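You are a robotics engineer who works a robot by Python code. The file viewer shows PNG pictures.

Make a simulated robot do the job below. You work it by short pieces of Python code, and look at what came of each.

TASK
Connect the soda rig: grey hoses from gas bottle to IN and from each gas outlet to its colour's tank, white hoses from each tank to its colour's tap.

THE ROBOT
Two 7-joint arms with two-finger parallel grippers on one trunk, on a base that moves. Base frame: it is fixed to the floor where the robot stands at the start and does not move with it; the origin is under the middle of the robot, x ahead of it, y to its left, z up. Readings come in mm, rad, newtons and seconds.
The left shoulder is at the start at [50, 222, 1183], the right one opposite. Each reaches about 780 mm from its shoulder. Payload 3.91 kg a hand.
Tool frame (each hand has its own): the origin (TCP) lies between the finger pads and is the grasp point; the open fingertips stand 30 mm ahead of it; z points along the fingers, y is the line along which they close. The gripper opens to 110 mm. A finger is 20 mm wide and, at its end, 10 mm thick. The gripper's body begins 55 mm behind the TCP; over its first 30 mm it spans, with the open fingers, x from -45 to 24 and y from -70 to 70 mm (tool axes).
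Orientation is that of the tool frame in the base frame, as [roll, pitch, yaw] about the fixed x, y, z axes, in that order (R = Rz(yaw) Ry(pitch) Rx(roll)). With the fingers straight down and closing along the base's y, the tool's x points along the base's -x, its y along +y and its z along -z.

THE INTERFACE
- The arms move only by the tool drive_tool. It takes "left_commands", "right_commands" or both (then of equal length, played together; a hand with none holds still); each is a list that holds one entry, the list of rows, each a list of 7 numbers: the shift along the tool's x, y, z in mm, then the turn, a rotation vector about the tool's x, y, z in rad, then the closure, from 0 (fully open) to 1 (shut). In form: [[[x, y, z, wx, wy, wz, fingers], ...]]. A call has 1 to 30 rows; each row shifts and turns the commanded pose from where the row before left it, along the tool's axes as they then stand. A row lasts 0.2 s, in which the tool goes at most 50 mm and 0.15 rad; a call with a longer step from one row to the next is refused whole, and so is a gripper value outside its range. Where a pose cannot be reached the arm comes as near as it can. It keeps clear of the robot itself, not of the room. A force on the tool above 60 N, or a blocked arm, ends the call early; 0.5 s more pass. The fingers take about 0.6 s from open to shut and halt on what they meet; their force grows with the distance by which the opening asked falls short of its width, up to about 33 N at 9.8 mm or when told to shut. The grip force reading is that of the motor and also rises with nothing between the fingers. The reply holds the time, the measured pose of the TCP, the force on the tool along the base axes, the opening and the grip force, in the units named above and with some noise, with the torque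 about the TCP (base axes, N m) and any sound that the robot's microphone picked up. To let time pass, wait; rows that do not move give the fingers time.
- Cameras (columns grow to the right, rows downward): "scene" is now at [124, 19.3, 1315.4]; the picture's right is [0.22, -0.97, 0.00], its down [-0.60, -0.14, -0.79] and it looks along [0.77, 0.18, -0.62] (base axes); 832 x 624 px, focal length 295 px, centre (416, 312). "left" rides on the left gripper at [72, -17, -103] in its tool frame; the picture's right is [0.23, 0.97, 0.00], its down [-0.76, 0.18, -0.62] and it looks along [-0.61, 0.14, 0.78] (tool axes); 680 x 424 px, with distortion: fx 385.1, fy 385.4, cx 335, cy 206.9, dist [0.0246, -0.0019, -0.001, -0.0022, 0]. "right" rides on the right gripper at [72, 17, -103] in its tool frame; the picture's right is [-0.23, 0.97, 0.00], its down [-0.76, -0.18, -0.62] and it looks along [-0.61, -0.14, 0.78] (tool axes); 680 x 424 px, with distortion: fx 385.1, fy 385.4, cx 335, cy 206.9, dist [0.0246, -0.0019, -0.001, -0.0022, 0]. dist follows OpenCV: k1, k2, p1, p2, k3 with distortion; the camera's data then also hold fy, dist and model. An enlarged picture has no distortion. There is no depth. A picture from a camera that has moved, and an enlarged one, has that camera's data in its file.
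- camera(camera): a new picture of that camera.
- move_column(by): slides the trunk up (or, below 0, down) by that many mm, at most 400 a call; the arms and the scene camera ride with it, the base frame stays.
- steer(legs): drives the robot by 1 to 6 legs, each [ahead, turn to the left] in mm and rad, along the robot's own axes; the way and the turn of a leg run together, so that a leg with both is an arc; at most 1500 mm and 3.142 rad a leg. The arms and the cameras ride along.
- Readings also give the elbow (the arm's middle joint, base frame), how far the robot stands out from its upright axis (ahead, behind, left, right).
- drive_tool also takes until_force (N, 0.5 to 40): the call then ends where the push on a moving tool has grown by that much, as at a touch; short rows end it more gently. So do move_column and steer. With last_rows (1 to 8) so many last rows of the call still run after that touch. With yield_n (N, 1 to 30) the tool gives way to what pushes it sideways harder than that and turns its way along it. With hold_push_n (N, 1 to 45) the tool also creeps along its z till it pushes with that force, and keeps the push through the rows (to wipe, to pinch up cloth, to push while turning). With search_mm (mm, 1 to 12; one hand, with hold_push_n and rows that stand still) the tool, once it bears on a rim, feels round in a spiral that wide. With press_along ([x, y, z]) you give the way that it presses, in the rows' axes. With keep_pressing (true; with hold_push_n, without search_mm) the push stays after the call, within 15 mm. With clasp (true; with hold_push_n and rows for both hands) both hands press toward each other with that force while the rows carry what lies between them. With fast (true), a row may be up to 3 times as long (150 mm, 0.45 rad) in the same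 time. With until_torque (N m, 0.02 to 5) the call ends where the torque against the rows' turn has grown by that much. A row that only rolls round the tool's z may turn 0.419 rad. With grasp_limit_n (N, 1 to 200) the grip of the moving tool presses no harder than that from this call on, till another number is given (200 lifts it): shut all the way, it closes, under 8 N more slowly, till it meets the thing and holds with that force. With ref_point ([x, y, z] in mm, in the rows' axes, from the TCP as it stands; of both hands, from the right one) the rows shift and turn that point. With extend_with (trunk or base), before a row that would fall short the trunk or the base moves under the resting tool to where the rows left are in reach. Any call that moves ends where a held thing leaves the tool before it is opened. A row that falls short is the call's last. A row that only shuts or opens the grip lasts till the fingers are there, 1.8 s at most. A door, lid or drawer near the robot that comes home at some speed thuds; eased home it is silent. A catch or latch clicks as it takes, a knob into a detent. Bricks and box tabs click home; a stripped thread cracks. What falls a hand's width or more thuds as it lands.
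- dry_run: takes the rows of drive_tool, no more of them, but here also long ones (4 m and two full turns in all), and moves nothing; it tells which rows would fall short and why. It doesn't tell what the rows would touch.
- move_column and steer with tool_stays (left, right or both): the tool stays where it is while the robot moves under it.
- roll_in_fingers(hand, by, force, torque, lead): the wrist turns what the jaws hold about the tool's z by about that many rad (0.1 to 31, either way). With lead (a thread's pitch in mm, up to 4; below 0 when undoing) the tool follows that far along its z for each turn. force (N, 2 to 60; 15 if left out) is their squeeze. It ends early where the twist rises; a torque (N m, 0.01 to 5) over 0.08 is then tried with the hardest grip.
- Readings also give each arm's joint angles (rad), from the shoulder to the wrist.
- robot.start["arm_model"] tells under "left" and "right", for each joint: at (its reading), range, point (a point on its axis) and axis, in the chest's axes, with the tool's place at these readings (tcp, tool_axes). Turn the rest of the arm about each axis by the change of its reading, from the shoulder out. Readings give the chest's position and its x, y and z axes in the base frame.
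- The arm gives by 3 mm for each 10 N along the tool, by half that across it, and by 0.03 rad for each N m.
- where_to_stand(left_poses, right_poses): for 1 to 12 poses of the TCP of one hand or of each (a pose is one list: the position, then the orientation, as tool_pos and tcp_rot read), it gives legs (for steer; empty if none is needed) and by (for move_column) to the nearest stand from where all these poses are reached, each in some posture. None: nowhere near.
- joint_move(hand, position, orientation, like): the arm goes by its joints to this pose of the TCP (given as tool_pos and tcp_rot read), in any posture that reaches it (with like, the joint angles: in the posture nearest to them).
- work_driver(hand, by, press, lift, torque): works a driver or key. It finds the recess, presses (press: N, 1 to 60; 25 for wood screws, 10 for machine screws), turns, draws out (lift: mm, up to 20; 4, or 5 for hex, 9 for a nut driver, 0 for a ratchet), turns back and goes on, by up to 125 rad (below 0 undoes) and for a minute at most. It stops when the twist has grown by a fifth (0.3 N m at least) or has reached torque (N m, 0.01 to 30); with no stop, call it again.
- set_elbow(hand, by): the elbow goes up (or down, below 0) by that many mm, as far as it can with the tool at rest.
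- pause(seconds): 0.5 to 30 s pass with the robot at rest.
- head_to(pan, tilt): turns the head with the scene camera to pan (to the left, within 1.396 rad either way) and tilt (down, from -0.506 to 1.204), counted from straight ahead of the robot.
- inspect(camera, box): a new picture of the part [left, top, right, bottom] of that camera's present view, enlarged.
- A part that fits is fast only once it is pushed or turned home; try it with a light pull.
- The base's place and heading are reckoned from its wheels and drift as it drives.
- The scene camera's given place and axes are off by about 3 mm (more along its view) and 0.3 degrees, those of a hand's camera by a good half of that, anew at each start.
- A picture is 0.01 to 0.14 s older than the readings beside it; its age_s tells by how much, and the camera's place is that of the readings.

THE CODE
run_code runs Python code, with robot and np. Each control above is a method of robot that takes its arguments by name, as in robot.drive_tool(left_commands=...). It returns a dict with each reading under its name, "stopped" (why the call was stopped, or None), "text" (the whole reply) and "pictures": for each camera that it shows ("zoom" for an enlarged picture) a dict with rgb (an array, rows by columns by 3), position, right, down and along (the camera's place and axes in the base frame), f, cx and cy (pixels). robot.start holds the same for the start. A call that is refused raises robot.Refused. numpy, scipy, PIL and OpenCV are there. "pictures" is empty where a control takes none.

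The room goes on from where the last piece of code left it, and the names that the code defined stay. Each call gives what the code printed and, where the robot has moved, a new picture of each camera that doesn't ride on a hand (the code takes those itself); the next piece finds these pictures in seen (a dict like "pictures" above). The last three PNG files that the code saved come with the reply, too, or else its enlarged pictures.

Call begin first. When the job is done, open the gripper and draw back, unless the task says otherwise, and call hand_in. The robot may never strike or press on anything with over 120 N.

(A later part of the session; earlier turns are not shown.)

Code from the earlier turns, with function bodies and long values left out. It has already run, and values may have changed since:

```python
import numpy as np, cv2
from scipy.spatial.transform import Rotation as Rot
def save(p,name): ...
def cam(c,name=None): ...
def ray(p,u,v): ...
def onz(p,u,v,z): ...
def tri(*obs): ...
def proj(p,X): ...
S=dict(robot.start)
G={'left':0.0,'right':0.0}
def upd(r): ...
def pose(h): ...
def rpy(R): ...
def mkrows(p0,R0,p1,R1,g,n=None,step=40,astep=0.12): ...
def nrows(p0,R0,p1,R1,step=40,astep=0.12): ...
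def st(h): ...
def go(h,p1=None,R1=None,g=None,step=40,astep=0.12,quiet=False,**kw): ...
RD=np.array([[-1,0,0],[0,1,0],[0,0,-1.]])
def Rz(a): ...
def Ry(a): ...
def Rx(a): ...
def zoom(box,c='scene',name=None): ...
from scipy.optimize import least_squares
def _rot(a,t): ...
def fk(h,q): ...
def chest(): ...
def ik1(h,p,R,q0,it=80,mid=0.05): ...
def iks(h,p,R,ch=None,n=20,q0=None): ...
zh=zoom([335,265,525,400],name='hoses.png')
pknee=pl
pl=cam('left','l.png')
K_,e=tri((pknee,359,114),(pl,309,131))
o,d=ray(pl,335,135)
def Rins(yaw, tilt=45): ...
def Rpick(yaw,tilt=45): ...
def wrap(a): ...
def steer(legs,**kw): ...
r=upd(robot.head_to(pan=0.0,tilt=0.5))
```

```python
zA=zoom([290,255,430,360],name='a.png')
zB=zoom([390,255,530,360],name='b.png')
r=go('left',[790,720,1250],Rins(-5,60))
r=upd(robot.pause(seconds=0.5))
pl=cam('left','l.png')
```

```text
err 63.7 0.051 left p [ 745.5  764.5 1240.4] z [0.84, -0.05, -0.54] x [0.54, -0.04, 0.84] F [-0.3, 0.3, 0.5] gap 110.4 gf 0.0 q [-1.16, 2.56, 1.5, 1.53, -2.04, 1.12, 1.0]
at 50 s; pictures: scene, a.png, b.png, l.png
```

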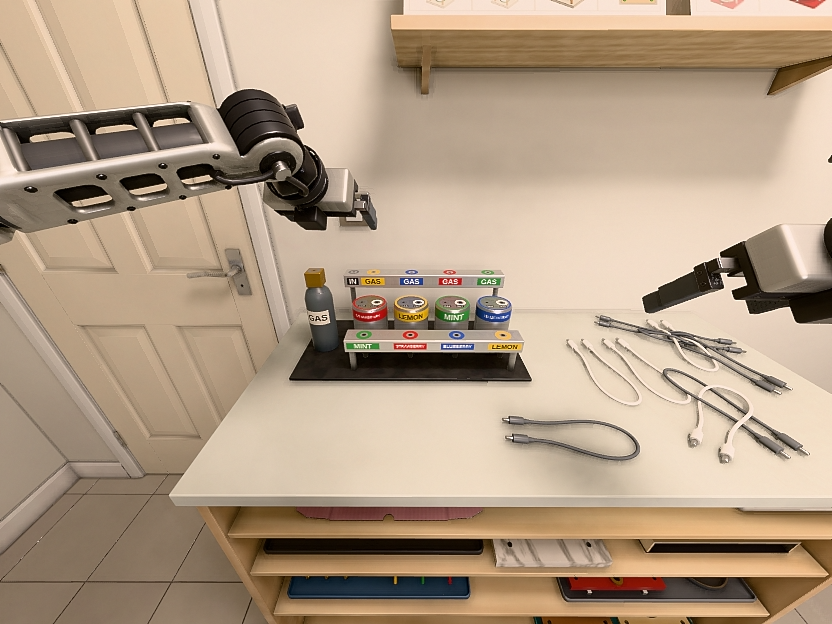

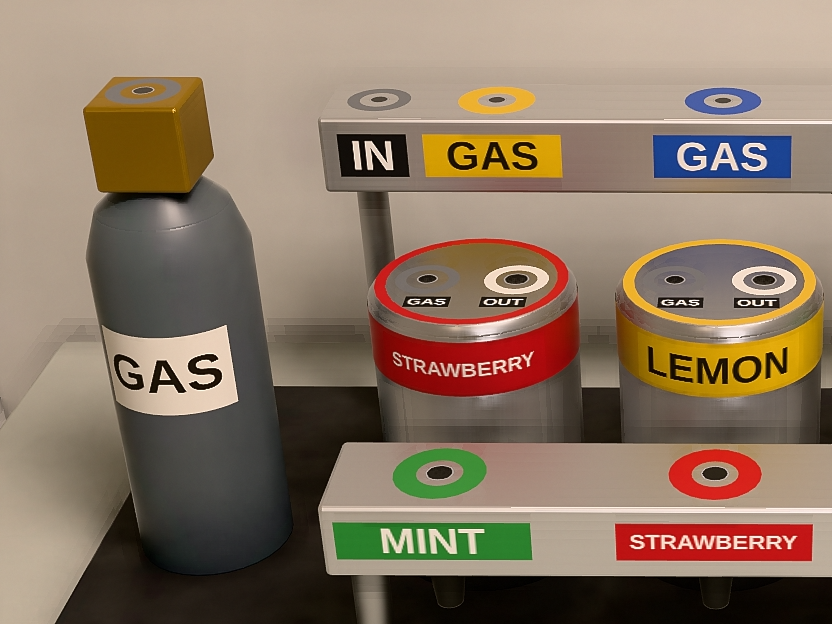

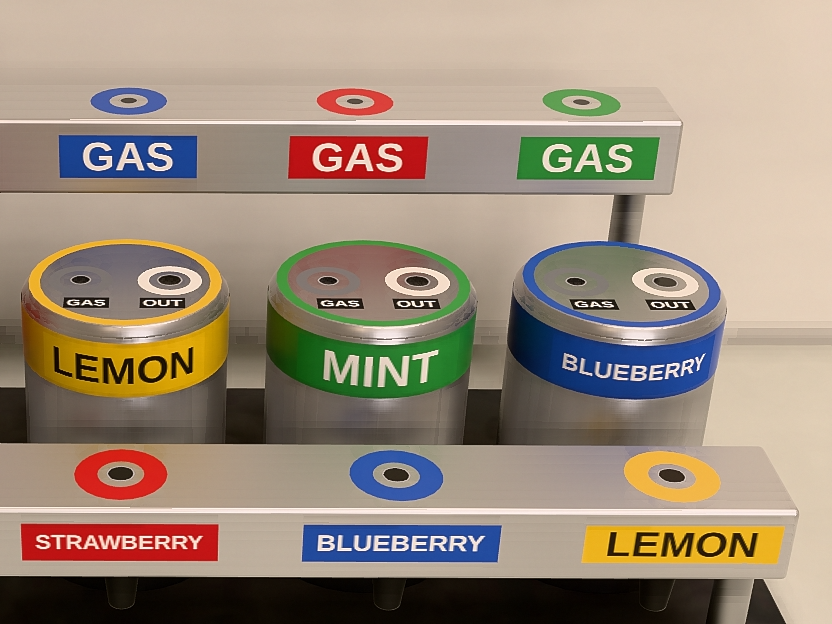

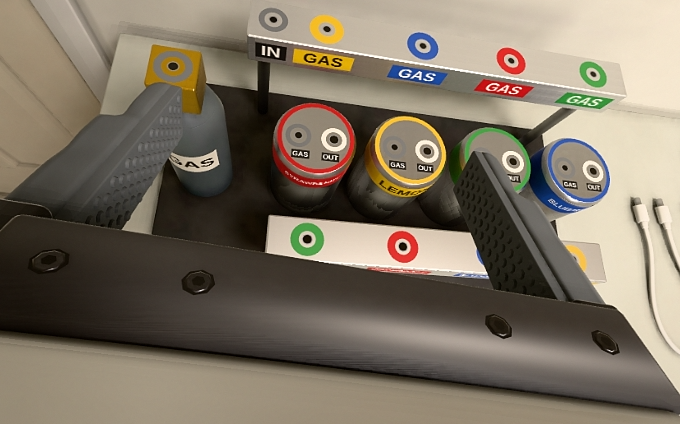

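```python
def hole(p,u,v,rad=14,frac=0.5):
    g=p['rgb'].astype(float).max(axis=2)
    for it in range(3):
        x0,y0=int(round(u)),int(round(v))
        sub=g[max(0,y0-rad):y0+rad+1,max(0,x0-rad):x0+rad+1]; ox,oy=max(0,x0-rad),max(0,y0-rad)
        sm=cv2.GaussianBlur(sub,(0,0),1.0)
        yy,xx=np.mgrid[:sub.shape[0],:sub.shape[1]]
        rr=np.hypot(xx+ox-u,yy+oy-v)
        c=np.where(rr<rad*0.5,sm,999); iy,ix=np.unravel_index(c.argmin(),c.shape)
        lo=sm[iy,ix]; hi=np.percentile(sm,65)
        m=(sm<lo+frac*(hi-lo)).astype(np.uint8)
        n,lab=cv2.connectedComponents(m); mm=lab==lab[iy,ix]
        u=xx[mm].mean()+ox; v=yy[mm].mean()+oy
    return u,v
obsS={'B':(zA,143,90),'IN':(zA,379,99),'My':(zA,497,100),'Mb':(zA,723,100),'Mr':(zB,355,101),'Mg':(zB,582,102),
'Gr':(zA,427,279),'Or':(zA,516,279),'Gy':(zA,675,279),'Oy':(zA,764,279),'Gg':(zB,328,280),'Og':(zB,417,281),'Gb':(zB,576,281),'Ob':(zB,665,281),
'Tg':(zA,439,472),'Tr':(zA,715,473),'Tb':(zB,396,474),'Ty':(zB,672,475)}
obsL={'B':(173,66),'IN':(273,19),'My':(326,29),'Mb':(422,45),'Mr':(511,60),'Mg':(593,74),'Gr':(298,134),'Or':(333,140),'Gy':(394,147),'Oy':(425,152),'Og':(513,161),'Gb':(565,168),'Ob':(592,172),'Tg':(307,239),'Tr':(402,247)}
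SK={}
for k,(p,u,v) in obsS.items():
    if k in obsL:
        a=hole(p,u,v,16); b=hole(pl,*obsL[k],6)
        X,e=tri((p,*a),(pl,*b)); SK[k]=X; print(k,X,e,np.array(a),np.array(b))
```

```text
B [ 885.8  867.5 1093.7] [1.0, 1.0] [142.6  90. ] [172.6  65.8]
IN [ 985.   801.6 1053.3] [0.9, 0.9] [378.8  99. ] [272.9  19.3]
My [ 986.3  749.5 1053.2] [0.9, 0.9] [496.3  99.4] [326.5  28.7]
Mb [ 988.5  649.1 1053.1] [0.8, 0.8] [722.5 100. ] [422.5  45.4]
Mr [ 991.3  548.8 1052.5] [0.8, 0.8] [354.4 101. ] [510.7  60.2]
Mg [ 993.6  448.2 1052.2] [0.7, 0.7] [581.1 101.8] [592.9  73.9]
Gr [ 888.3  765.4 1013.1] [1.1, 1.1] [427.  278.3] [298.1 134.6]
Or [ 889.1  729.3 1013.1] [1.0, 1.0] [516.  278.6] [333.6 139.1]
Gy [ 890.3  665.2 1013. ] [0.9, 0.9] [674.5 279.1] [394.  146.8]
Oy [ 891.4  628.9 1012.9] [1.0, 1.0] [763.6 279.5] [426.9 150.6]
Og [ 893.9  528.5 1012.4] [0.9, 0.9] [417.  280.7] [512.7 161.1]
Gb [ 895.6  464.2 1012.2] [0.8, 0.8] [575.4 280.8] [564.6 167.2]
Ob [ 896.1  428.1 1012.1] [0.8, 0.8] [664.4 281.5] [592.8 170.9]
Tg [791.  745.3 982.9] [1.2, 1.2] [439.3 472.3] [306.8 238.6]
Tr [793.1 645.  982.9] [1.1, 1.1] [714.5 473.1] [402.5 246.2]
at 50 s; pictures: none, as the robot has not moved
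```

```python
RIG={'B':(0,271,1093),'IN':(100,202,1053),'My':(100,150,1053),'Mb':(100,50,1053),'Mr':(100,-50,1053),'Mg':(100,-150,1053),
'Gr':(0,168,1013),'Or':(0,132,1013),'Gy':(0,68,1013),'Oy':(0,32,1013),'Gg':(0,-32,1013),'Og':(0,-68,1013),'Gb':(0,-132,1013),'Ob':(0,-168,1013),
'Tg':(-100,150,983),'Tr':(-100,50,983),'Tb':(-100,-50,983),'Ty':(-100,-150,983)}
RIG={k:np.array(v,float) for k,v in RIG.items()}
def rigpt(k,P): return Rz(P[3])@RIG[k]+np.array([P[0],P[1],P[2]])
f=least_squares(lambda P:np.concatenate([rigpt(k,P)-SK[k] for k in SK]),[890,600,0,0]);RP=f.x;print(RP,np.abs(f.fun).max())
def bf(v):
    c,C=chest(); return C@np.array([v[0],v[1],0])+np.array([c[0],c[1],v[2]])
def hd(): 
    c,C=chest(); return np.degrees(np.arctan2(C[1,0],C[0,0]))
sol=iks('left',bf([420,330,1200]),Rins(hd(),45),n=25)
for s in sorted(sol,key=lambda s:-s['m'])[:25:3]: print(np.round(s['q'],2).tolist(),round(s['m'],2),s['el'])
r=upd(robot.joint_move(hand='left',position=bf([420,330,1200]).tolist(),orientation=rpy(Rins(hd(),45)),like=[1.58,1.44,-0.99,2.22,-1.75,1.48,0.76]))
st('left')
for d in (-40,40,40):
    t=S['clock']; r=steer([[d,0]]); print(d,S['clock']-t, r['text'][:100])
```

```text
[891.7 596.9  -0.2   1.3] 2.6260844068167444
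[-0.18, 1.77, 0.67, 2.21, 1.48, -1.27, -2.35] 0.3 [ 188.  1130.4 1250.6]
[-0.25, 1.75, 0.76, 2.21, -1.67, 1.29, 0.79] 0.3 [ 191.  1131.4 1245.2]
[-0.09, 1.79, 0.57, 2.21, -1.65, 1.24, 0.8] 0.3 [ 183.9 1128.9 1258.2]
[1.17, 1.33, -0.51, 2.21, -1.82, 1.61, 0.74] 0.3 [ 240.6 1128.9 1169.7]
[2.46, 1.44, -1.92, 2.21, -1.71, 1.37, 0.78] 0.3 [ 202.4 1133.6 1225.8]
[2.92, -0.38, 2.42, 2.21, 1.43, 0.8, -1.53] 0.02 [ 244.8  743.5 1455.9]
left p [ 533.4  955.9 1199.6] z [0.71, 0.02, -0.71] x [0.7, 0.02, 0.71] F [0.0, 0.1, 1.2] gap 110.4 gf 0.0 q [1.15, 1.39, -0.56, 2.24, -1.82, 1.53, 0.76]
base [82.1, 619.9, 0.018] chest [83.8, 615.9, 1199.5]
-40 1.2999999999999972 clock: 57.0
left_tool_pos: [495.3, 954.3, 1198.7]
left_tcp_rot: [3.141, -0.788, 0.028]
left_ft_force
base [124.6, 618.9, 0.023] chest [123.3, 617.0, 1199.3]
40 1.3999999999999986 clock: 58.4
left_tool_pos: [533.9, 956.0, 1200.3]
left_tcp_rot: [3.141, -0.788, 0.028]
left_ft_force
base [168.4, 618.0, 0.02] chest [163.9, 617.9, 1198.7]
40 1.3000000000000043 clock: 59.7
left_tool_pos: [574.4, 954.6, 1199.7]
left_tcp_rot: [3.141, -0.788, 0.026]
left_ft_force
at 60 s; pictures: scene
```

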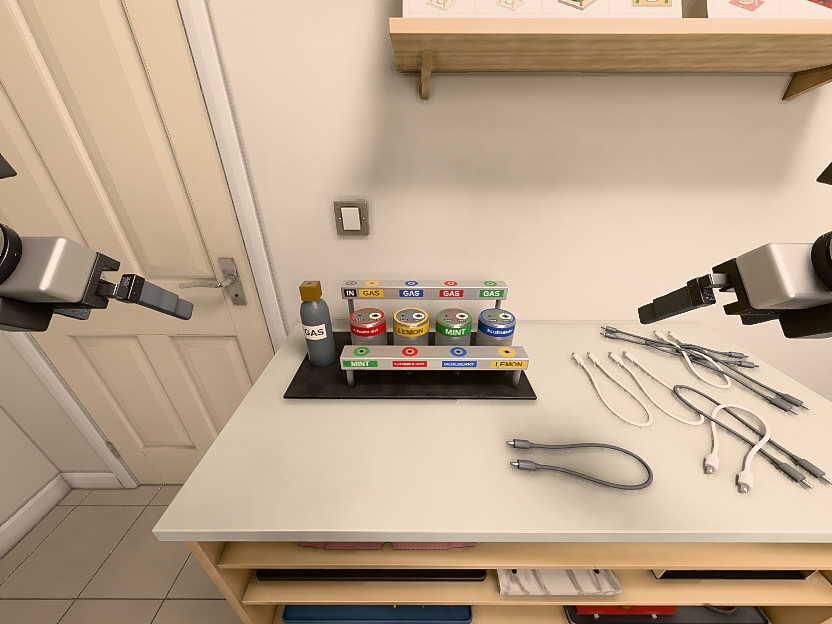

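```python
for d in (-160,160,-125,160):
    t=S['clock']; r=steer([[d,0]]); print(d,round(S['clock']-t,1))
print(r['text'][-500:])
```

```text
base [3.4, 612.9, 0.024] chest [3.2, 614.0, 1198.3]
-160 1.7
base [163.2, 615.1, 0.024] chest [165.5, 617.0, 1199.8]
160 1.8
base [42.9, 615.5, 0.022] chest [41.5, 615.1, 1199.7]
-125 1.5
base [203.2, 618.4, 0.021] chest [201.3, 620.1, 1198.2]
160 1.9
t_force: [0.1, 0.1, 0.4]
right_ft_torque: [-0.03, 0.01, -0.04]
right_finger_gap: 110.2
right_grasp_force: 0.1
right_joint angles: [1.206, 1.433, -0.639, 2.251, -1.801, 1.477, 0.761]
right_elbow: [316.9, 105.7, 1192.7]
trunk travel left (down, up): [-441.0, 41.0]
robot x, y, heading: [203.2, 618.4, 0.021]
stands out: [446.0, 293.0, 581.0, 582.0]
chest position: [201.3, 620.1, 1198.2]
chest axes: [[0.9998, 0.0207, 0.0003], [-0.0207, 0.9998, 0.0], [-0.0003, 0.0, 1.0]]
head pan, tilt: [0.002, 0.497]
at 67 s; pictures: scene
```

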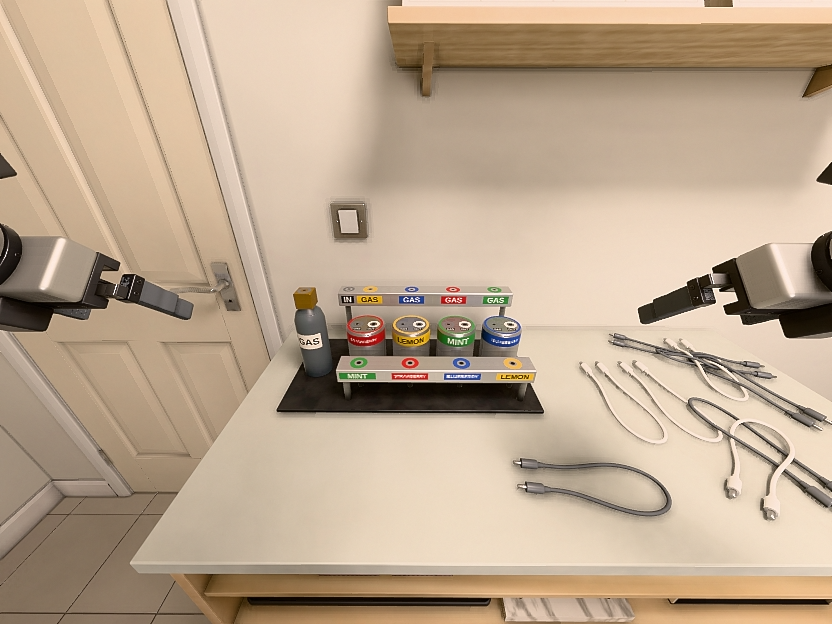

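```python
r=go('left',bf([230,480,1050]),Rz(hd()-90)@Rins(0,25))
r=go('left',bf([200,470,1000]),Rz(hd()-90)@Rins(0,75))
pl=cam('left','l.png')
```

```text
err 1.8 0.004 left p [ 421.7 1106.3 1049.2] z [0.01, -0.42, -0.91] x [0.02, -0.91, 0.42] F [-0.7, 0.1, -0.2] gap 110.4 gf 0.1 q [1.18, 2.02, -1.26, 1.84, -0.99, 1.56, -1.74]
err 3.0 0.008 left p [ 389.8 1091.9 1000. ] z [0.03, -0.97, -0.25] x [0.0, -0.25, 0.97] F [-0.7, 0.7, -0.6] gap 110.4 gf 0.1 q [1.17, 1.82, -1.81, 1.39, -0.27, 1.83, -2.3]
at 72 s; pictures: scene, l.png
```

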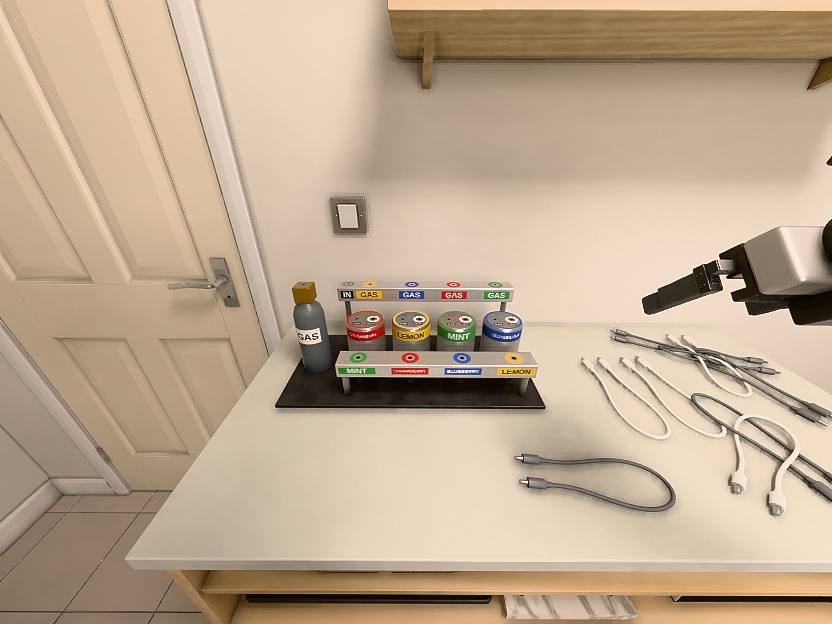

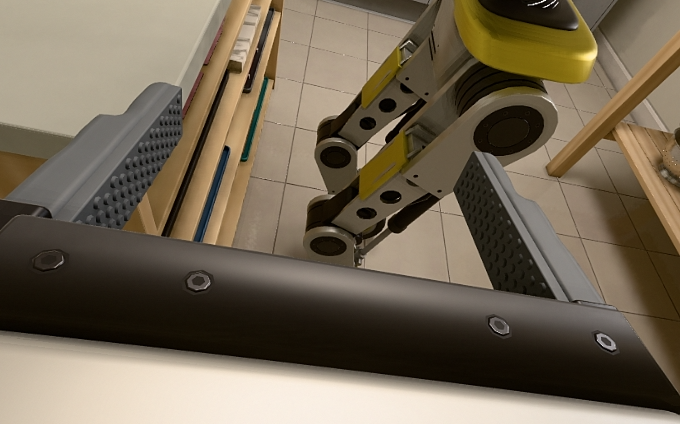

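```python
r=go('left',bf([230,480,1080]),Rz(hd()-90)@Rins(0,25))
r=go('left',bf([400,330,1180]),Rins(hd(),45))
r=upd(robot.head_to(pan=-0.45,tilt=0.75))
sc=cam('scene')
u,v=proj(sc,[620,370,885]); print(u,v)
z1=zoom([u-100,v-75,u+100,v+75],name='a.png')
u,v=proj(sc,[610,450,885])
z2=zoom([u-40,v-30,u+40,v+30],name='b.png')
```

```text
err 2.5 0.016 left p [ 423.3 1102.8 1080.3] z [-0.0, -0.41, -0.91] x [0.02, -0.91, 0.41] F [0.3, -0.2, -0.6] gap 110.4 gf 0.1 q [1.2, 2.01, -1.14, 1.83, -0.97, 1.68, -1.68]
err 2.8 0.011 left p [ 591.8  959.  1180.9] z [0.71, 0.01, -0.71] x [0.7, 0.02, 0.71] F [1.3, -0.3, -0.5] gap 110.4 gf 0.0 q [0.83, 1.48, -0.24, 2.31, -1.77, 1.48, 0.77]
452.39784323599366 345.8147292664923
at 79 s; pictures: scene, a.png, b.png
```

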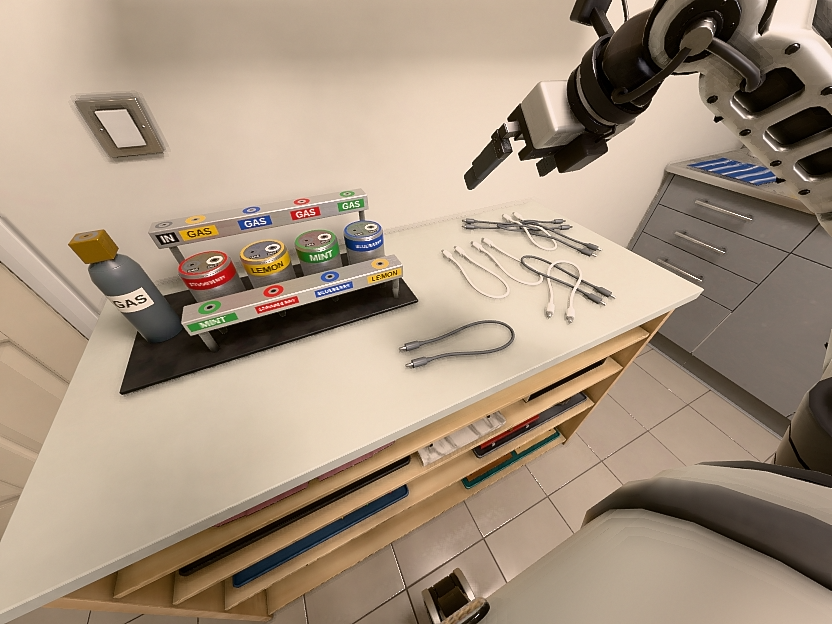

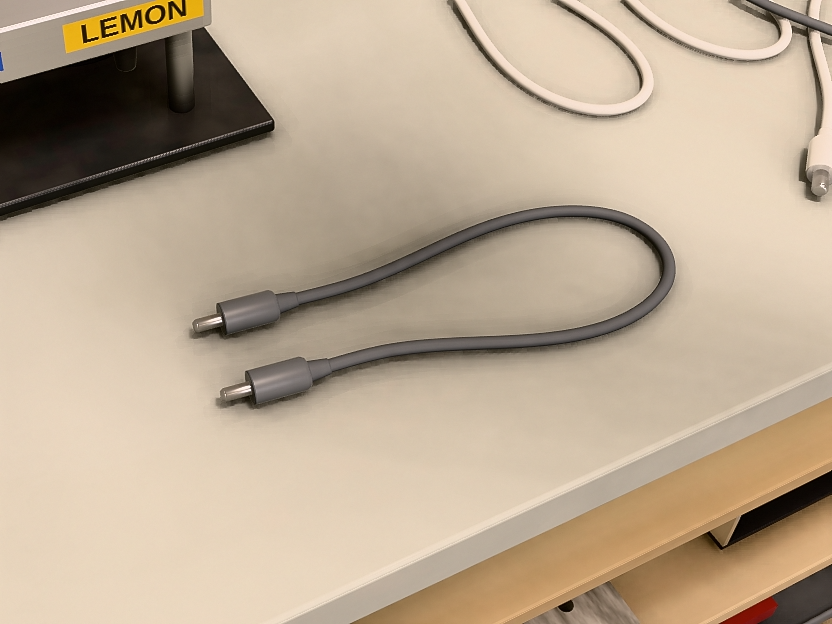

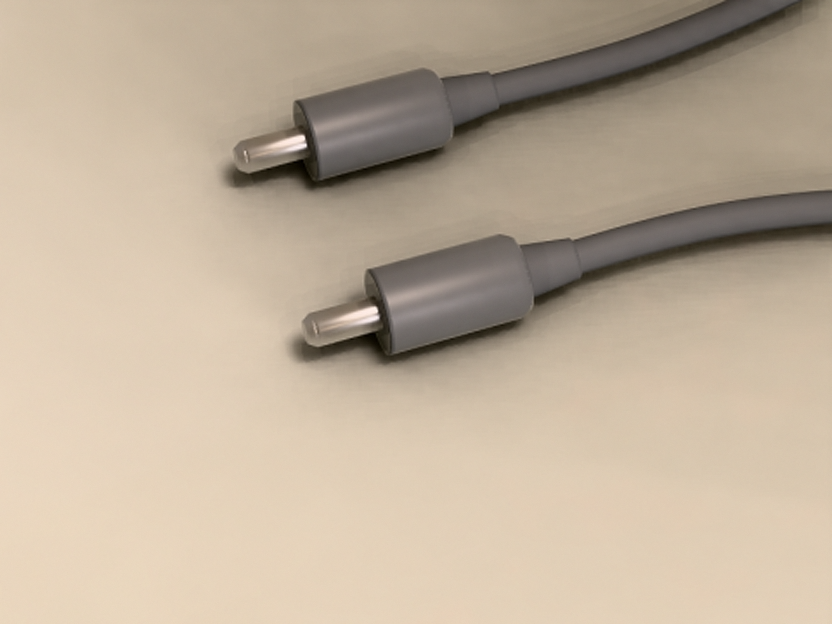

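```python
zz=888
P=[onz(z2,*uv,zz) for uv in [(302,333),(378,311),(522,275),(578,259)]]
print(np.array(P),np.linalg.norm(np.diff(P,axis=0),axis=1))
D=np.linalg.norm(P[1]-z2['position']); print('dia',90/z2['f']*D,'tip',36/z2['f']*D,'hose',33/z2['f']*D)
def plen(p,pts,z=886):
    X=np.array([onz(p,*uv,z) for uv in pts]); return np.linalg.norm(np.diff(X,axis=0),axis=1).sum()
print('G1',plen(z1,[(297,298),(350,284),(400,265),(460,238),(520,217),(575,211),(630,222),(660,246),(668,272),(655,300),(615,325),(550,340),(480,343),(400,349),(330,365)]))
print('W1',plen(zh,[(127,203),(105,245),(80,280),(63,315),(66,345),(90,360),(120,364),(155,352),(180,325),(191,295),(188,245),(188,203)]))
print('W2',plen(zh,[(274,203),(270,235),(250,272),(238,310),(245,345),(270,365),(305,369),(340,355),(360,325),(358,290),(340,245),(333,203)]))
print('G2',plen(zh,[(408,460),(400,425),(375,380),(345,335),(337,300),(352,273),(385,266),(420,275),(450,302),(465,345),(472,410),(486,455)]))
print('W3',plen(zh,[(228,441),(300,408),(360,367),(420,334),(470,322),(510,330),(528,355),(515,383),(470,403),(400,424),(340,449),(275,484)]))
print('W4',plen(zh,[(541,143),(536,172),(515,205),(505,240),(517,267),(555,277),(590,268),(602,240),(596,190),(594,148)]))
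r=go('right',[640,380,1100],Rins(10,45))
pr=cam('right','r.png')
```

```text
[[612.  470.4 888. ]
 [610.8 456.8 888. ]
 [607.4 431.1 888. ]
 [606.5 420.8 888. ]] [13.7 25.9 10.4]
dia 15.606739622534331 tip 6.2426958490137325 hose 5.722471194929255
G1 391.25655118205196
W1 390.62314226728967
W2 400.27077322621847
G2 393.137529739228
W3 397.9679059712029
W4 382.6453129391589
err 2.6 0.006 right p [ 641.9  381.5 1101. ] z [0.7, 0.13, -0.71] x [0.7, 0.12, 0.71] F [-0.1, -0.5, 0.4] gap 110.2 gf 0.2 q [1.03, 1.23, -0.76, 2.36, -2.1, 1.39, 0.87]
at 80 s; pictures: scene, r.png
```

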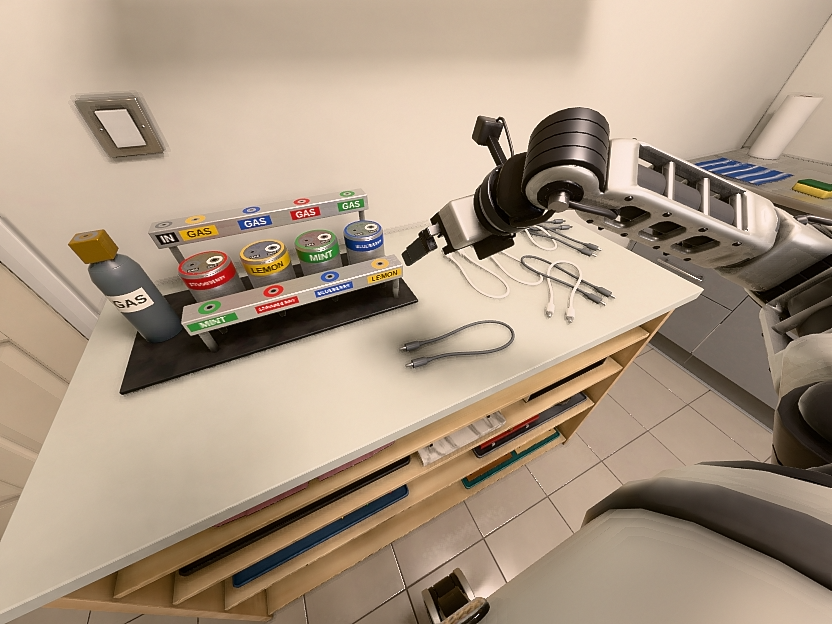

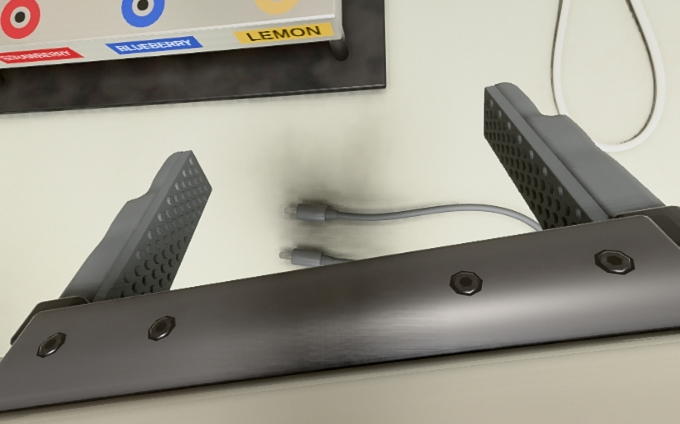

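```python
z3=zoom([255,190,385,271],'right','a.png')
print({k:v for k,v in z3.items() if k!='rgb'},z3['rgb'].shape)
```

```text
{'position': array([ 622.9,  359.7, 1222.5]), 'right': array([ 0. , -1. , -0.2]), 'down': array([-1. ,  0. , -0.1]), 'along': array([ 0.1,  0.2, -1. ]), 'f': 2014.1, 'cx': 417.7, 'cy': 88.2, 'age_s': 0.038} (423, 680, 3)
at 80 s; pictures: a.png
```

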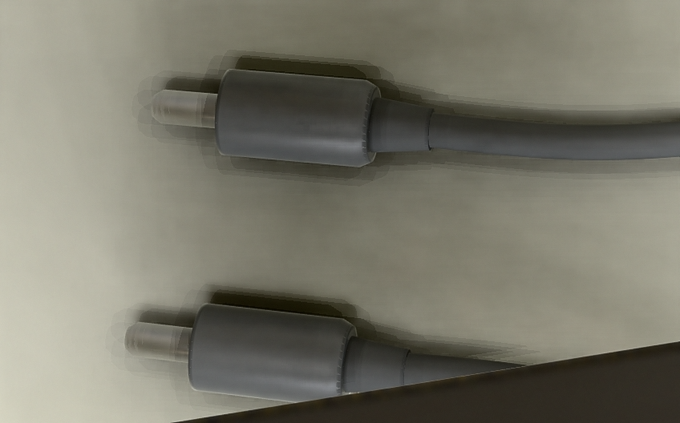

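```python
print(tri((z2,232,158),(z3,150,107)),tri((z2,302,333),(z3,124,339)),tri((z2,494,90),(z3,430,130)))
print(tri((z1,274,120),(pr,386,87)))
# rig check from the head at this stand
for k in ['Tg','Ty','Mg','B']: print(k,proj(sc,rigpt(k,RP)))
```

```text
(array([654.4, 464.9, 884.4]), [1.2, 1.2]) (array([614. , 468.6, 884. ]), [1.0, 1.0]) (array([650., 415., 884.]), [0.8, 0.8])
(array([764.6, 372.2, 887.5]), [1.7, 1.7])
Tg [210.  308.8]
Ty [379.7 264.3]
Mg [345.7 193.8]
B [ 85.7 237.9]
at 80 s; pictures: none, as the robot has not moved
```

```python
r=go('right',bf([400,-300,1200]),Rins(hd(),45))
r=steer([[72,0]])
r=upd(robot.head_to(pan=0.0,tilt=0.55))
CAL=[]
def settle(t=0.5): return upd(robot.pause(seconds=t))
def grab(c):
    settle(); p=cam(c); 
    if c!='scene': p['tp'],p['tR']=pose(c)
    CAL.append((c,p)); return p
def scene_rig():
    sc=cam('scene'); out=[]
    for k,dz in (('Gr',20),('Gg',20),('Ob',20)):
        u,v=proj(sc,rigpt(k,RP)+[0,25 if k=='Gr' else 0,0]); out.append(zoom([u-90,v-67,u+90,v+68]))
    return out
for pan,tilt in [(0,0.55),(0.5,0.3),(-0.5,0.8)]:
    upd(robot.head_to(pan=pan,tilt=tilt)); settle()
    for p in scene_rig(): CAL.append(('scene',p))
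upd(robot.head_to(pan=0.0,tilt=0.55))
for pos,yaw,tilt,roll in [([800,760,1200],0,55,0),([880,720,1170],-25,45,0),([860,780,1190],15,50,0),([840,680,1170],-45,55,0),([850,720,1190],-15,50,35),([850,720,1190],-15,50,-35),([900,700,1170],-20,30,0),([800,740,1160],-10,70,0)]:
    r=go('left',pos,Rins(yaw,tilt)@Rz(roll),quiet=True); p=grab('left')
st('left')
r=go('left',bf([400,330,1200]),Rins(hd(),45))
save(np.vstack([np.hstack([CAL[-8+2*i+j][1]['rgb'][::2,::2] for j in range(2)]) for i in range(4)]),'a.png')
```

```text
err 3.5 0.009 right p [ 604.   327.  1201.2] z [0.71, 0.01, -0.71] x [0.71, 0.02, 0.71] F [-0.6, 0.2, -0.3] gap 110.2 gf 0.0 q [1.27, 1.3, -0.57, 2.32, -1.79, 1.68, 0.86]
STOPPED: stopped in leg 1: the robot was blocked (the scanner: something stands in the base's way); the commanded pose is now the measured one
base [236.1, 617.9, 0.022] chest [235.5, 619.9, 1186.6]
err 3.1 0.006 left p [ 878.7  718.8 1172.5] z [0.64, -0.3, -0.7] x [0.64, -0.29, 0.71] F [0.8, -1.3, -0.1] gap 110.4 gf 0.1 q [1.43, 0.33, -0.87, 1.27, -2.18, 1.38, 0.28]
err 3.6 0.010 left p [ 843.4  678.8 1169.6] z [0.58, -0.58, -0.57] x [0.41, -0.4, 0.82] F [0.2, 1.5, 0.6] gap 110.4 gf 0.0 q [1.34, 0.44, -0.88, 1.46, -1.94, 1.15, 0.06]
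left p [ 801.1  739.4 1159.1] z [0.93, -0.16, -0.34] x [0.34, -0.07, 0.94] F [0.2, -0.4, -0.1] gap 110.4 gf 0.0 q [1.2, 0.63, -0.99, 1.99, -2.74, 1.29, 0.95]
err 1.3 0.005 left p [ 628.7  957.6 1201.1] z [0.71, 0.01, -0.7] x [0.7, 0.01, 0.71] F [0.2, -0.8, 0.4] gap 110.4 gf 0.0 q [1.19, 1.44, -0.52, 2.28, -1.74, 1.55, 0.77]
at 113 s; pictures: scene, a.png
```

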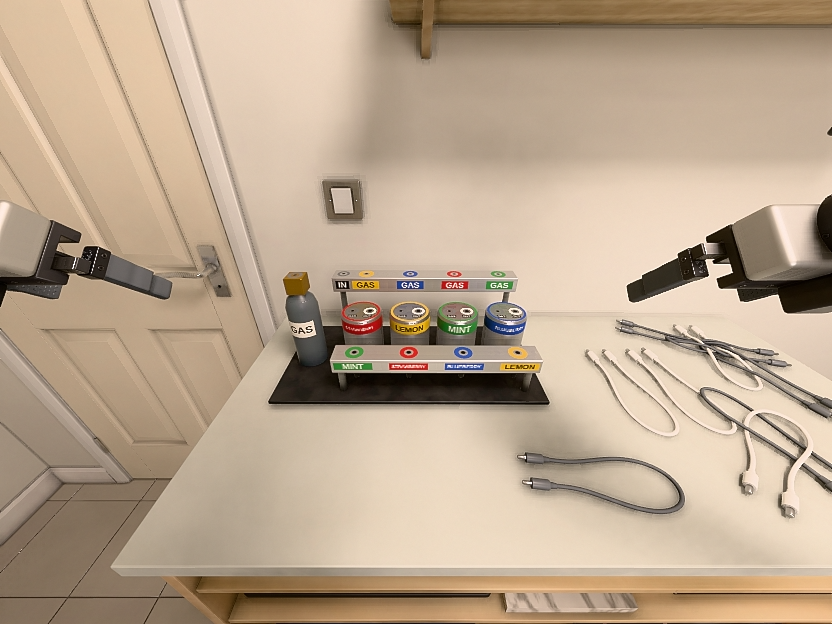

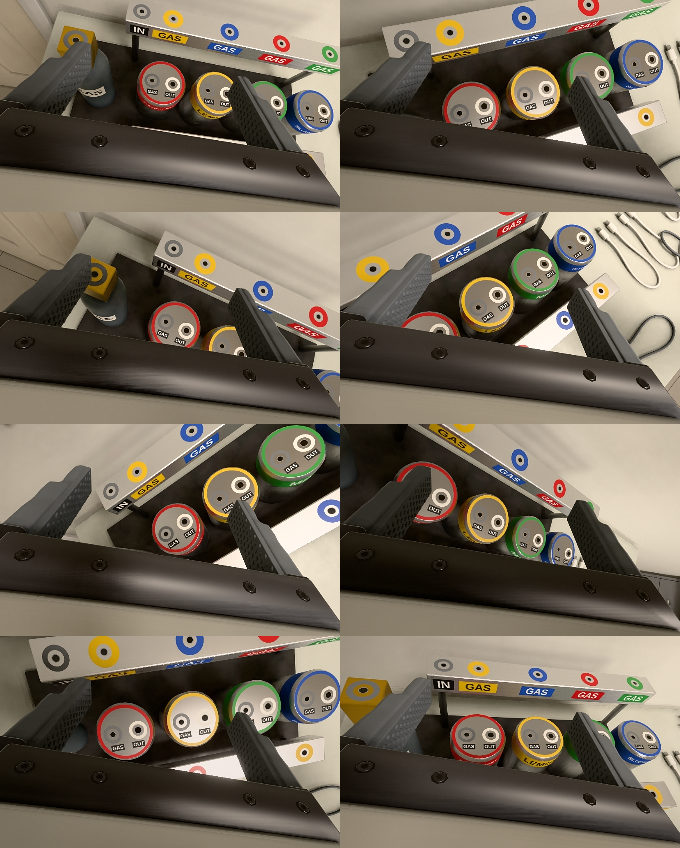

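```python
for pos,yaw,tilt,roll in [([800,760,1200],0,55,0),([880,720,1170],-25,45,0),([860,780,1190],15,50,0),([840,680,1170],-45,55,0),([850,720,1190],-15,50,35),([850,720,1190],-15,50,-35),([900,700,1170],-20,30,0),([800,740,1160],-10,70,0)]:
    pos=[pos[0],1240-pos[1],pos[2]]
    r=go('right',pos,Rins(-yaw,tilt)@Rz(-roll),quiet=True); p=grab('right')
r=go('right',bf([400,-330,1200]),Rins(hd(),45))
def detect(p,X,r_mm=3.5,search_mm=7,dbg=False):
    """centre of the dark socket hole near predicted point X, or None"""
    u,v=proj(p,X); d=(X-p['position'])@p['along']
    if d<30: return None
    s=p['f']/d; H,W=p['rgb'].shape[:2]; R=int(np.ceil((search_mm+r_mm+3)*s))
    if u<R or v<R or u>W-R-1 or v>H-R-1: return None
    x0,y0=int(u)-R,int(v)-R
    g=p['rgb'][y0:y0+2*R+1,x0:x0+2*R+1].astype(np.float32).max(axis=2)
    k=max(1,int(np.ceil(4/s*2))); g=cv2.resize(g,None,fx=k,fy=k,interpolation=cv2.INTER_CUBIC)
    g=cv2.GaussianBlur(g,(0,0),0.35*s*k)
    # expected area of the hole
    c=[proj(p,X+r_mm*np.array([np.cos(a),np.sin(a),0])) for a in np.linspace(0,2*np.pi,24,endpoint=False)]
    A=cv2.contourArea((np.array(c)*k).astype(np.float32))
    best=None
    lo=np.percentile(g,1)
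    for th in np.linspace(lo+12,lo+60,7)[::-1]:
        n,lab,stt,cen=cv2.connectedComponentsWithStats((g<th).astype(np.uint8))
        for i in range(1,n):
            x,y,w,h,a=stt[i]
            if x==0 or y==0 or x+w==g.shape[1] or y+h==g.shape[0]: continue
            if not 0.45*A<a<1.5*A: continue
            uu,vv=(cen[i]+0.5)/k-0.5+[x0,y0]
            if np.hypot(uu-u,vv-v)>search_mm*s: continue
            yy,xx=np.nonzero(lab==i); ev=np.linalg.eigvalsh(np.cov(xx,yy)); fill=a/(4*np.pi*np.sqrt(ev[0]*ev[1]))
            if fill<0.96: continue
            sc_=abs(np.log(a/A/0.9))
            if best is None or sc_<best[0]: best=(sc_,uu,vv)
    return None if best is None else np.array(best[1:])
def hr(k): return 4.7 if k[0] in 'OT' else 3.5
OBS=[]
for i,(c,p) in enumerate(CAL):
    n=0
    for k in RIG:
        uv=detect(p,rigpt(k,RP),hr(k))
        if uv is not None: OBS.append((i,k,uv)); n+=1
    print(c,n,end='; ')
```

```text
err 6.9 0.009 right p [ 804.3  477.6 1195.2] z [0.82, -0.01, -0.57] x [0.57, 0.0, 0.82] F [0.1, 0.5, 0.0] gap 110.2 gf 0.1 q [1.41, 0.59, -0.96, 1.85, -2.46, 1.63, 0.95]
err 4.4 0.004 right p [ 877.3  522.8 1172. ] z [0.64, 0.3, -0.71] x [0.64, 0.3, 0.7] F [-0.2, -0.6, -0.1] gap 110.2 gf 0.0 q [1.45, 0.43, -0.94, 1.33, -2.11, 1.36, 0.33]
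err 3.0 0.003 right p [ 640.8  296.1 1198. ] z [0.71, 0.02, -0.71] x [0.71, 0.01, 0.71] F [0.0, -0.4, 0.0] gap 110.2 gf 0.1 q [1.31, 1.46, -0.66, 2.27, -1.73, 1.54, 0.76]
scene 10; scene 14; scene 8; scene 7; scene 8; scene 1; scene 5; scene 12; scene 8; left 12; left 11; left 9; left 10; left 8; left 9; left 11; left 12; right 10; right 9; right 7; right 8; right 10; right 10; right 8; right 11;
at 133 s; pictures: scene
```

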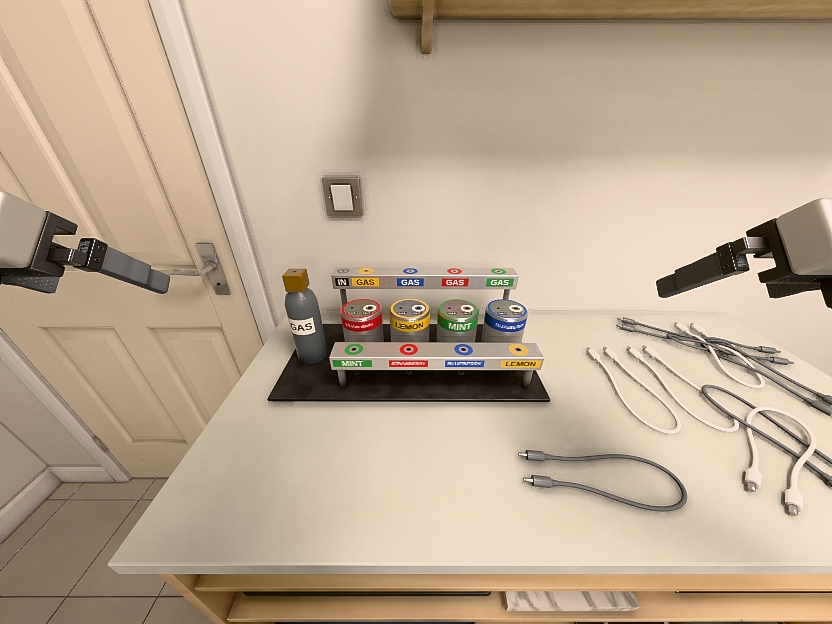

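```python
OFF={c:np.zeros(6) for c in('scene','left','right')}
def corr(p,o):
    M=np.c_[p['right'],p['down'],p['along']]
    U,_,Vt=np.linalg.svd(M); M=U@Vt
    q=dict(p); q['position']=p['position']+M@o[:3]; M2=M@Rot.from_rotvec(o[3:]/1000).as_matrix()
    q['right'],q['down'],q['along']=M2.T; return q
keys=list(RIG)
def unpack(x):
    off={c:x[6*i:6*i+6] for i,c in enumerate(('scene','left','right'))}; P=x[18:22]; dl={k:x[22+3*i:25+3*i] for i,k in enumerate(keys)}; return off,P,dl
def res(x,prior=True):
    off,P,dl=unpack(x); cp=[corr(p,off[c]) for c,p in CAL]; out=[]
    for i,k,uv in OBS:
        X=Rz(P[3])@(RIG[k]+dl[k])+P[:3]; p=cp[i]; d=(X-p['position'])@p['along']
        out+=list((proj(p,X)-uv)*d/p['f']/0.3)
    if prior:
        out+=list(x[0:3]/3)+list(x[3:6]/5)+list(x[6:9]/1.8)+list(x[9:12]/3)+list(x[12:15]/1.8)+list(x[15:18]/3)+list(x[22:]/1.5)
    return np.array(out)
x0=np.r_[np.zeros(18),RP,np.zeros(3*len(keys))]
f=least_squares(res,x0,loss='soft_l1')
off,P,dl=unpack(f.x); np.set_printoptions(precision=2,suppress=True)
print(off,P); 
for k in keys: print(k,RIG[k]+dl[k])
e=res(f.x,False).reshape(-1,2)*0.3
for i in range(len(CAL)):
    m=[j for j,o in enumerate(OBS) if o[0]==i]; print(CAL[i][0],e[m].mean(0),e[m].std(0))
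```

```text
{'scene': array([ 1.65, -0.33,  1.31,  1.24,  1.42, -1.72]), 'left': array([0.64, 2.77, 0.54, 4.12, 1.51, 3.69]), 'right': array([ 1.76,  0.51,  1.02,  0.42, -3.2 ,  0.62])} [888.99 592.93   1.81   1.01]
B [   0.11  269.89 1093.17]
IN [  98.03  202.   1052.84]
My [  98.01  149.96 1052.78]
Mb [  97.46   49.85 1053.  ]
Mr [  97.16  -50.   1053.01]
Mg [  96.98 -149.86 1053.  ]
Gr [   0.49  168.1  1012.9 ]
Or [   0.36  132.03 1013.05]
Gy [   0.19   68.07 1013.03]
Oy [   0.3    32.07 1012.9 ]
Gg [   0.06  -31.99 1013.  ]
Og [  -0.02  -67.94 1012.95]
Gb [  -0.06 -131.92 1013.  ]
Ob [  -0.15 -167.73 1012.94]
Tg [-98.11 149.94 983.64]
Tr [-97.42  50.18 983.16]
Tb [-97.03 -49.97 982.72]
Ty [ -97.4  -149.88  982.95]
scene [ 0.03 -0.01] [0.06 0.05]
scene [-0.05  0.  ] [0.08 0.05]
scene [-0.07  0.04] [0.08 0.04]
scene [ 0.15 -0.09] [0.05 0.05]
scene [0.05 0.01] [0.11 0.05]
scene [-0.09  0.02] [0. 0.]
scene [-0.04 -0.03] [0.04 0.05]
scene [-0.01  0.02] [0.04 0.04]
scene [0.   0.01] [0.05 0.04]
left [-0.49 -0.12] [0.42 0.13]
left [-0.4   0.13] [0.34 0.08]
left [ 0.01 -0.13] [0.09 0.21]
left [ 0.87 -0.5 ] [0.39 0.11]
left [0.15 1.46] [0.2  0.17]
left [-1.27 -0.23] [0.16 0.2 ]
left [-0.08 -0.07] [0.27 0.11]
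left [1.04 0.47] [0.41 0.09]
right [-0.51  0.77] [0.24 0.15]
right [0.38 0.11] [0.36 0.12]
right [ 0.33 -1.56] [0.15 0.05]
right [0.59 0.35] [0.23 0.17]
right [ 0.42 -0.13] [0.12 0.14]
right [-0.28 -0.26] [0.27 0.15]
right [-0.34  0.4 ] [0.18 0.11]
right [-0.4  -0.33] [0.28 0.17]
at 133 s; pictures: none, as the robot has not moved
```

```python
OFF=off; RP=P.copy()
RIG={k:RIG[k]+dl[k] for k in keys}
np.set_printoptions(precision=1,suppress=True)
def cam(c,name=None):
    p=corr(robot.camera(camera=c)['pictures'][c],OFF[c]); p['c']=c
    if c!='scene': p['tp'],p['tR']=pose(c)
    if name: save(p,name)
    return p
def zoom(box,c='scene',name=None):
    p=corr(robot.inspect(camera=c,box=[float(b) for b in box])['pictures']['zoom'],OFF[c]); p['c']=c
    if c!='scene': p['tp'],p['tR']=pose(c)
    if name: save(p,name)
    return p
def zat(X,w,c='scene',name=None,ref=None):
    """zoom on world point X, w mm wide"""
    p=ref or cam(c); u,v=proj(p,X); d=(np.array(X)-p['position'])@p['along']; H,W=p['rgb'].shape[:2]
    hw=min(W/2-1,w/2*p['f']/d); hh=hw*H/W
    u=np.clip(u,hw,W-hw); v=np.clip(v,hh,H-hh)
    return zoom([u-hw,v-hh,u+hw,v+hh],c,name)
def locate(ps,search=7):
    global RP
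    for it in range(2):
        ob=[(p,k,detect(p,rigpt(k,RP),hr(k),search if it==0 else 3)) for p in ps for k in RIG]; ob=[o for o in ob if o[2] is not None]
        def rs(P): return np.r_[np.concatenate([(proj(p,rigpt(k,P))-uv)*((rigpt(k,P)-p['position'])@p['along'])/p['f']/0.3 for p,k,uv in ob]),(P[2]-1.8)/0.7]
        f=least_squares(rs,RP,loss='soft_l1'); RP=f.x
    print('rig',np.round(RP,2).tolist(),len(ob),'rms %.2f'%(np.sqrt(np.mean(f.fun**2))*.3))
TZ=877.5
sc=cam('scene'); z=zat([635,435,885],150,name='a.png',ref=sc)
sol=iks('right',[652,430,960],Rpick(85),n=25)
for s in sorted(sol,key=lambda s:-s['m'])[::3]: print(np.round(s['q'],2).tolist(),round(s['m'],2),s['el'])
```

```text
[1.41, 1.22, -1.67, 1.89, -1.0, 0.87, 2.03] 0.62 [ 414.   129.3 1159.5]
[0.56, 1.04, -0.59, 1.89, -1.37, 1.24, 2.2] 0.62 [ 394.2  150.7 1054.2]
[1.77, 1.18, -2.12, 1.89, 2.33, -0.76, -1.23] 0.45 [ 424.8  134.1 1197.2]
[-0.92, 2.23, 0.37, 1.89, -0.16, 0.58, 1.39] 0.23 [ 457.1  173.5 1280.6]
[2.0, -0.34, 2.42, 1.89, 1.6, 1.56, 0.3] 0.06 [ 553.5  492.9 1286.9]
[2.0, -0.34, 2.42, 1.89, 1.6, 1.56, 0.3] 0.06 [ 553.5  493.  1286.8]
at 133 s; pictures: a.png
```

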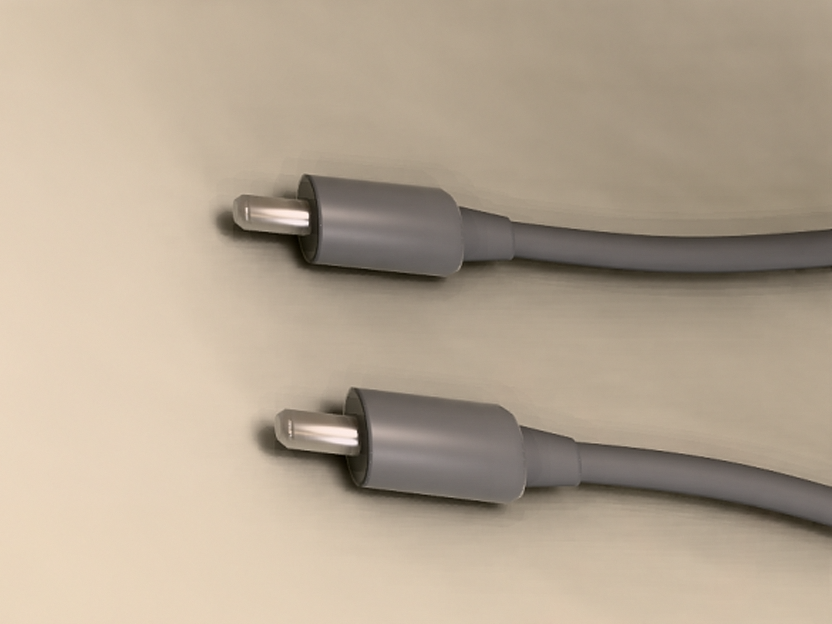

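```python
def fine(h,p,R=None,tol=0.7,n=3,g=None):
    p=np.array(p,float); R=pose(h)[1] if R is None else R
    for i in range(n):
        settle(); p0,R0=pose(h)
        if np.linalg.norm(p0-p)<tol and np.linalg.norm(Rot.from_matrix(R0.T@R).as_rotvec())<0.008: break
        rows=mkrows(p0,R0,p,R,G[h],step=20,astep=0.1); rows.append([0,0,0,0,0,0,G[h]])
        r=upd(robot.drive_tool(**{h+'_commands':[rows]}))
        if r['stopped']: break
def gapv(mm): return 1-mm/110.
def grip(h,g,n=1,**kw):
    G[h]=g; return upd(robot.drive_tool(**{h+'_commands':[[[0,0,0,0,0,0,float(g)]]*n]},**kw))
def plug_on_table(p,tip,rel,z=None):
    z=TZ+8 if z is None else z
    T=onz(p,*tip,z);B=onz(p,*rel,z);L=np.linalg.norm(T-B);a=(T-B)/L
    F=(T+B)/2+a*11   # face: 14 tip + 26 body + 10 relief
    yaw=np.degrees(np.arctan2(a[1],a[0])); print('face',F,'yaw %.1f len %.1f'%(yaw,L)); return F,a,yaw
def pickpose(F,a,yaw,back=19.5,tilt=45):
    R=Rpick(yaw,tilt); return F-a*back-R@np.array([6.5,0,24.5]),R
F1,a1,y1=plug_on_table(z,(232,211),(512,241))
F2,a2,y2=plug_on_table(z,(274,427),(578,463))
pp,Rp=pickpose(F1,a1,y1); print(pp)
r=upd(robot.joint_move(hand='right',position=(pp+[0,0,120]).tolist(),orientation=rpy(Rp),like=[1.41,1.22,-1.67,1.89,-1.0,0.87,2.03])); st('right')
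r=go('right',pp+[0,0,30],Rp,g=gapv(34)); fine('right',pp+[0,0,22],Rp); st('right')
pr=cam('right','r.png'); z=zat(F1,200,name='a.png')
```

```text
face [652.3 448.9 885.5] yaw 84.4 len 50.4
face [612.  452.6 885.5] yaw 84.2 len 50.5
[649.2 416.8 907.4]
right p [ 648.5  418.  1027.5] z [0.07, 0.7, -0.71] x [-0.07, -0.7, -0.71] F [0.6, 0.4, -0.6] gap 110.2 gf 0.0 q [1.37, 1.28, -1.44, 1.93, -1.01, 1.03, 2.14]
err 2.0 0.003 right p [649.6 415.9 935.7] z [0.07, 0.7, -0.71] x [-0.07, -0.7, -0.71] F [0.3, 0.8, 0.0] gap 34.3 gf 0.0 q [1.21, 1.24, -1.51, 1.86, -1.04, 0.87, 1.98]
right p [647.2 416.3 929.1] z [0.07, 0.7, -0.71] x [-0.07, -0.7, -0.71] F [0.0, -0.1, 0.2] gap 34.3 gf 0.0 q [1.19, 1.24, -1.52, 1.86, -1.04, 0.86, 1.98]
at 140 s; pictures: scene, r.png, a.png
```

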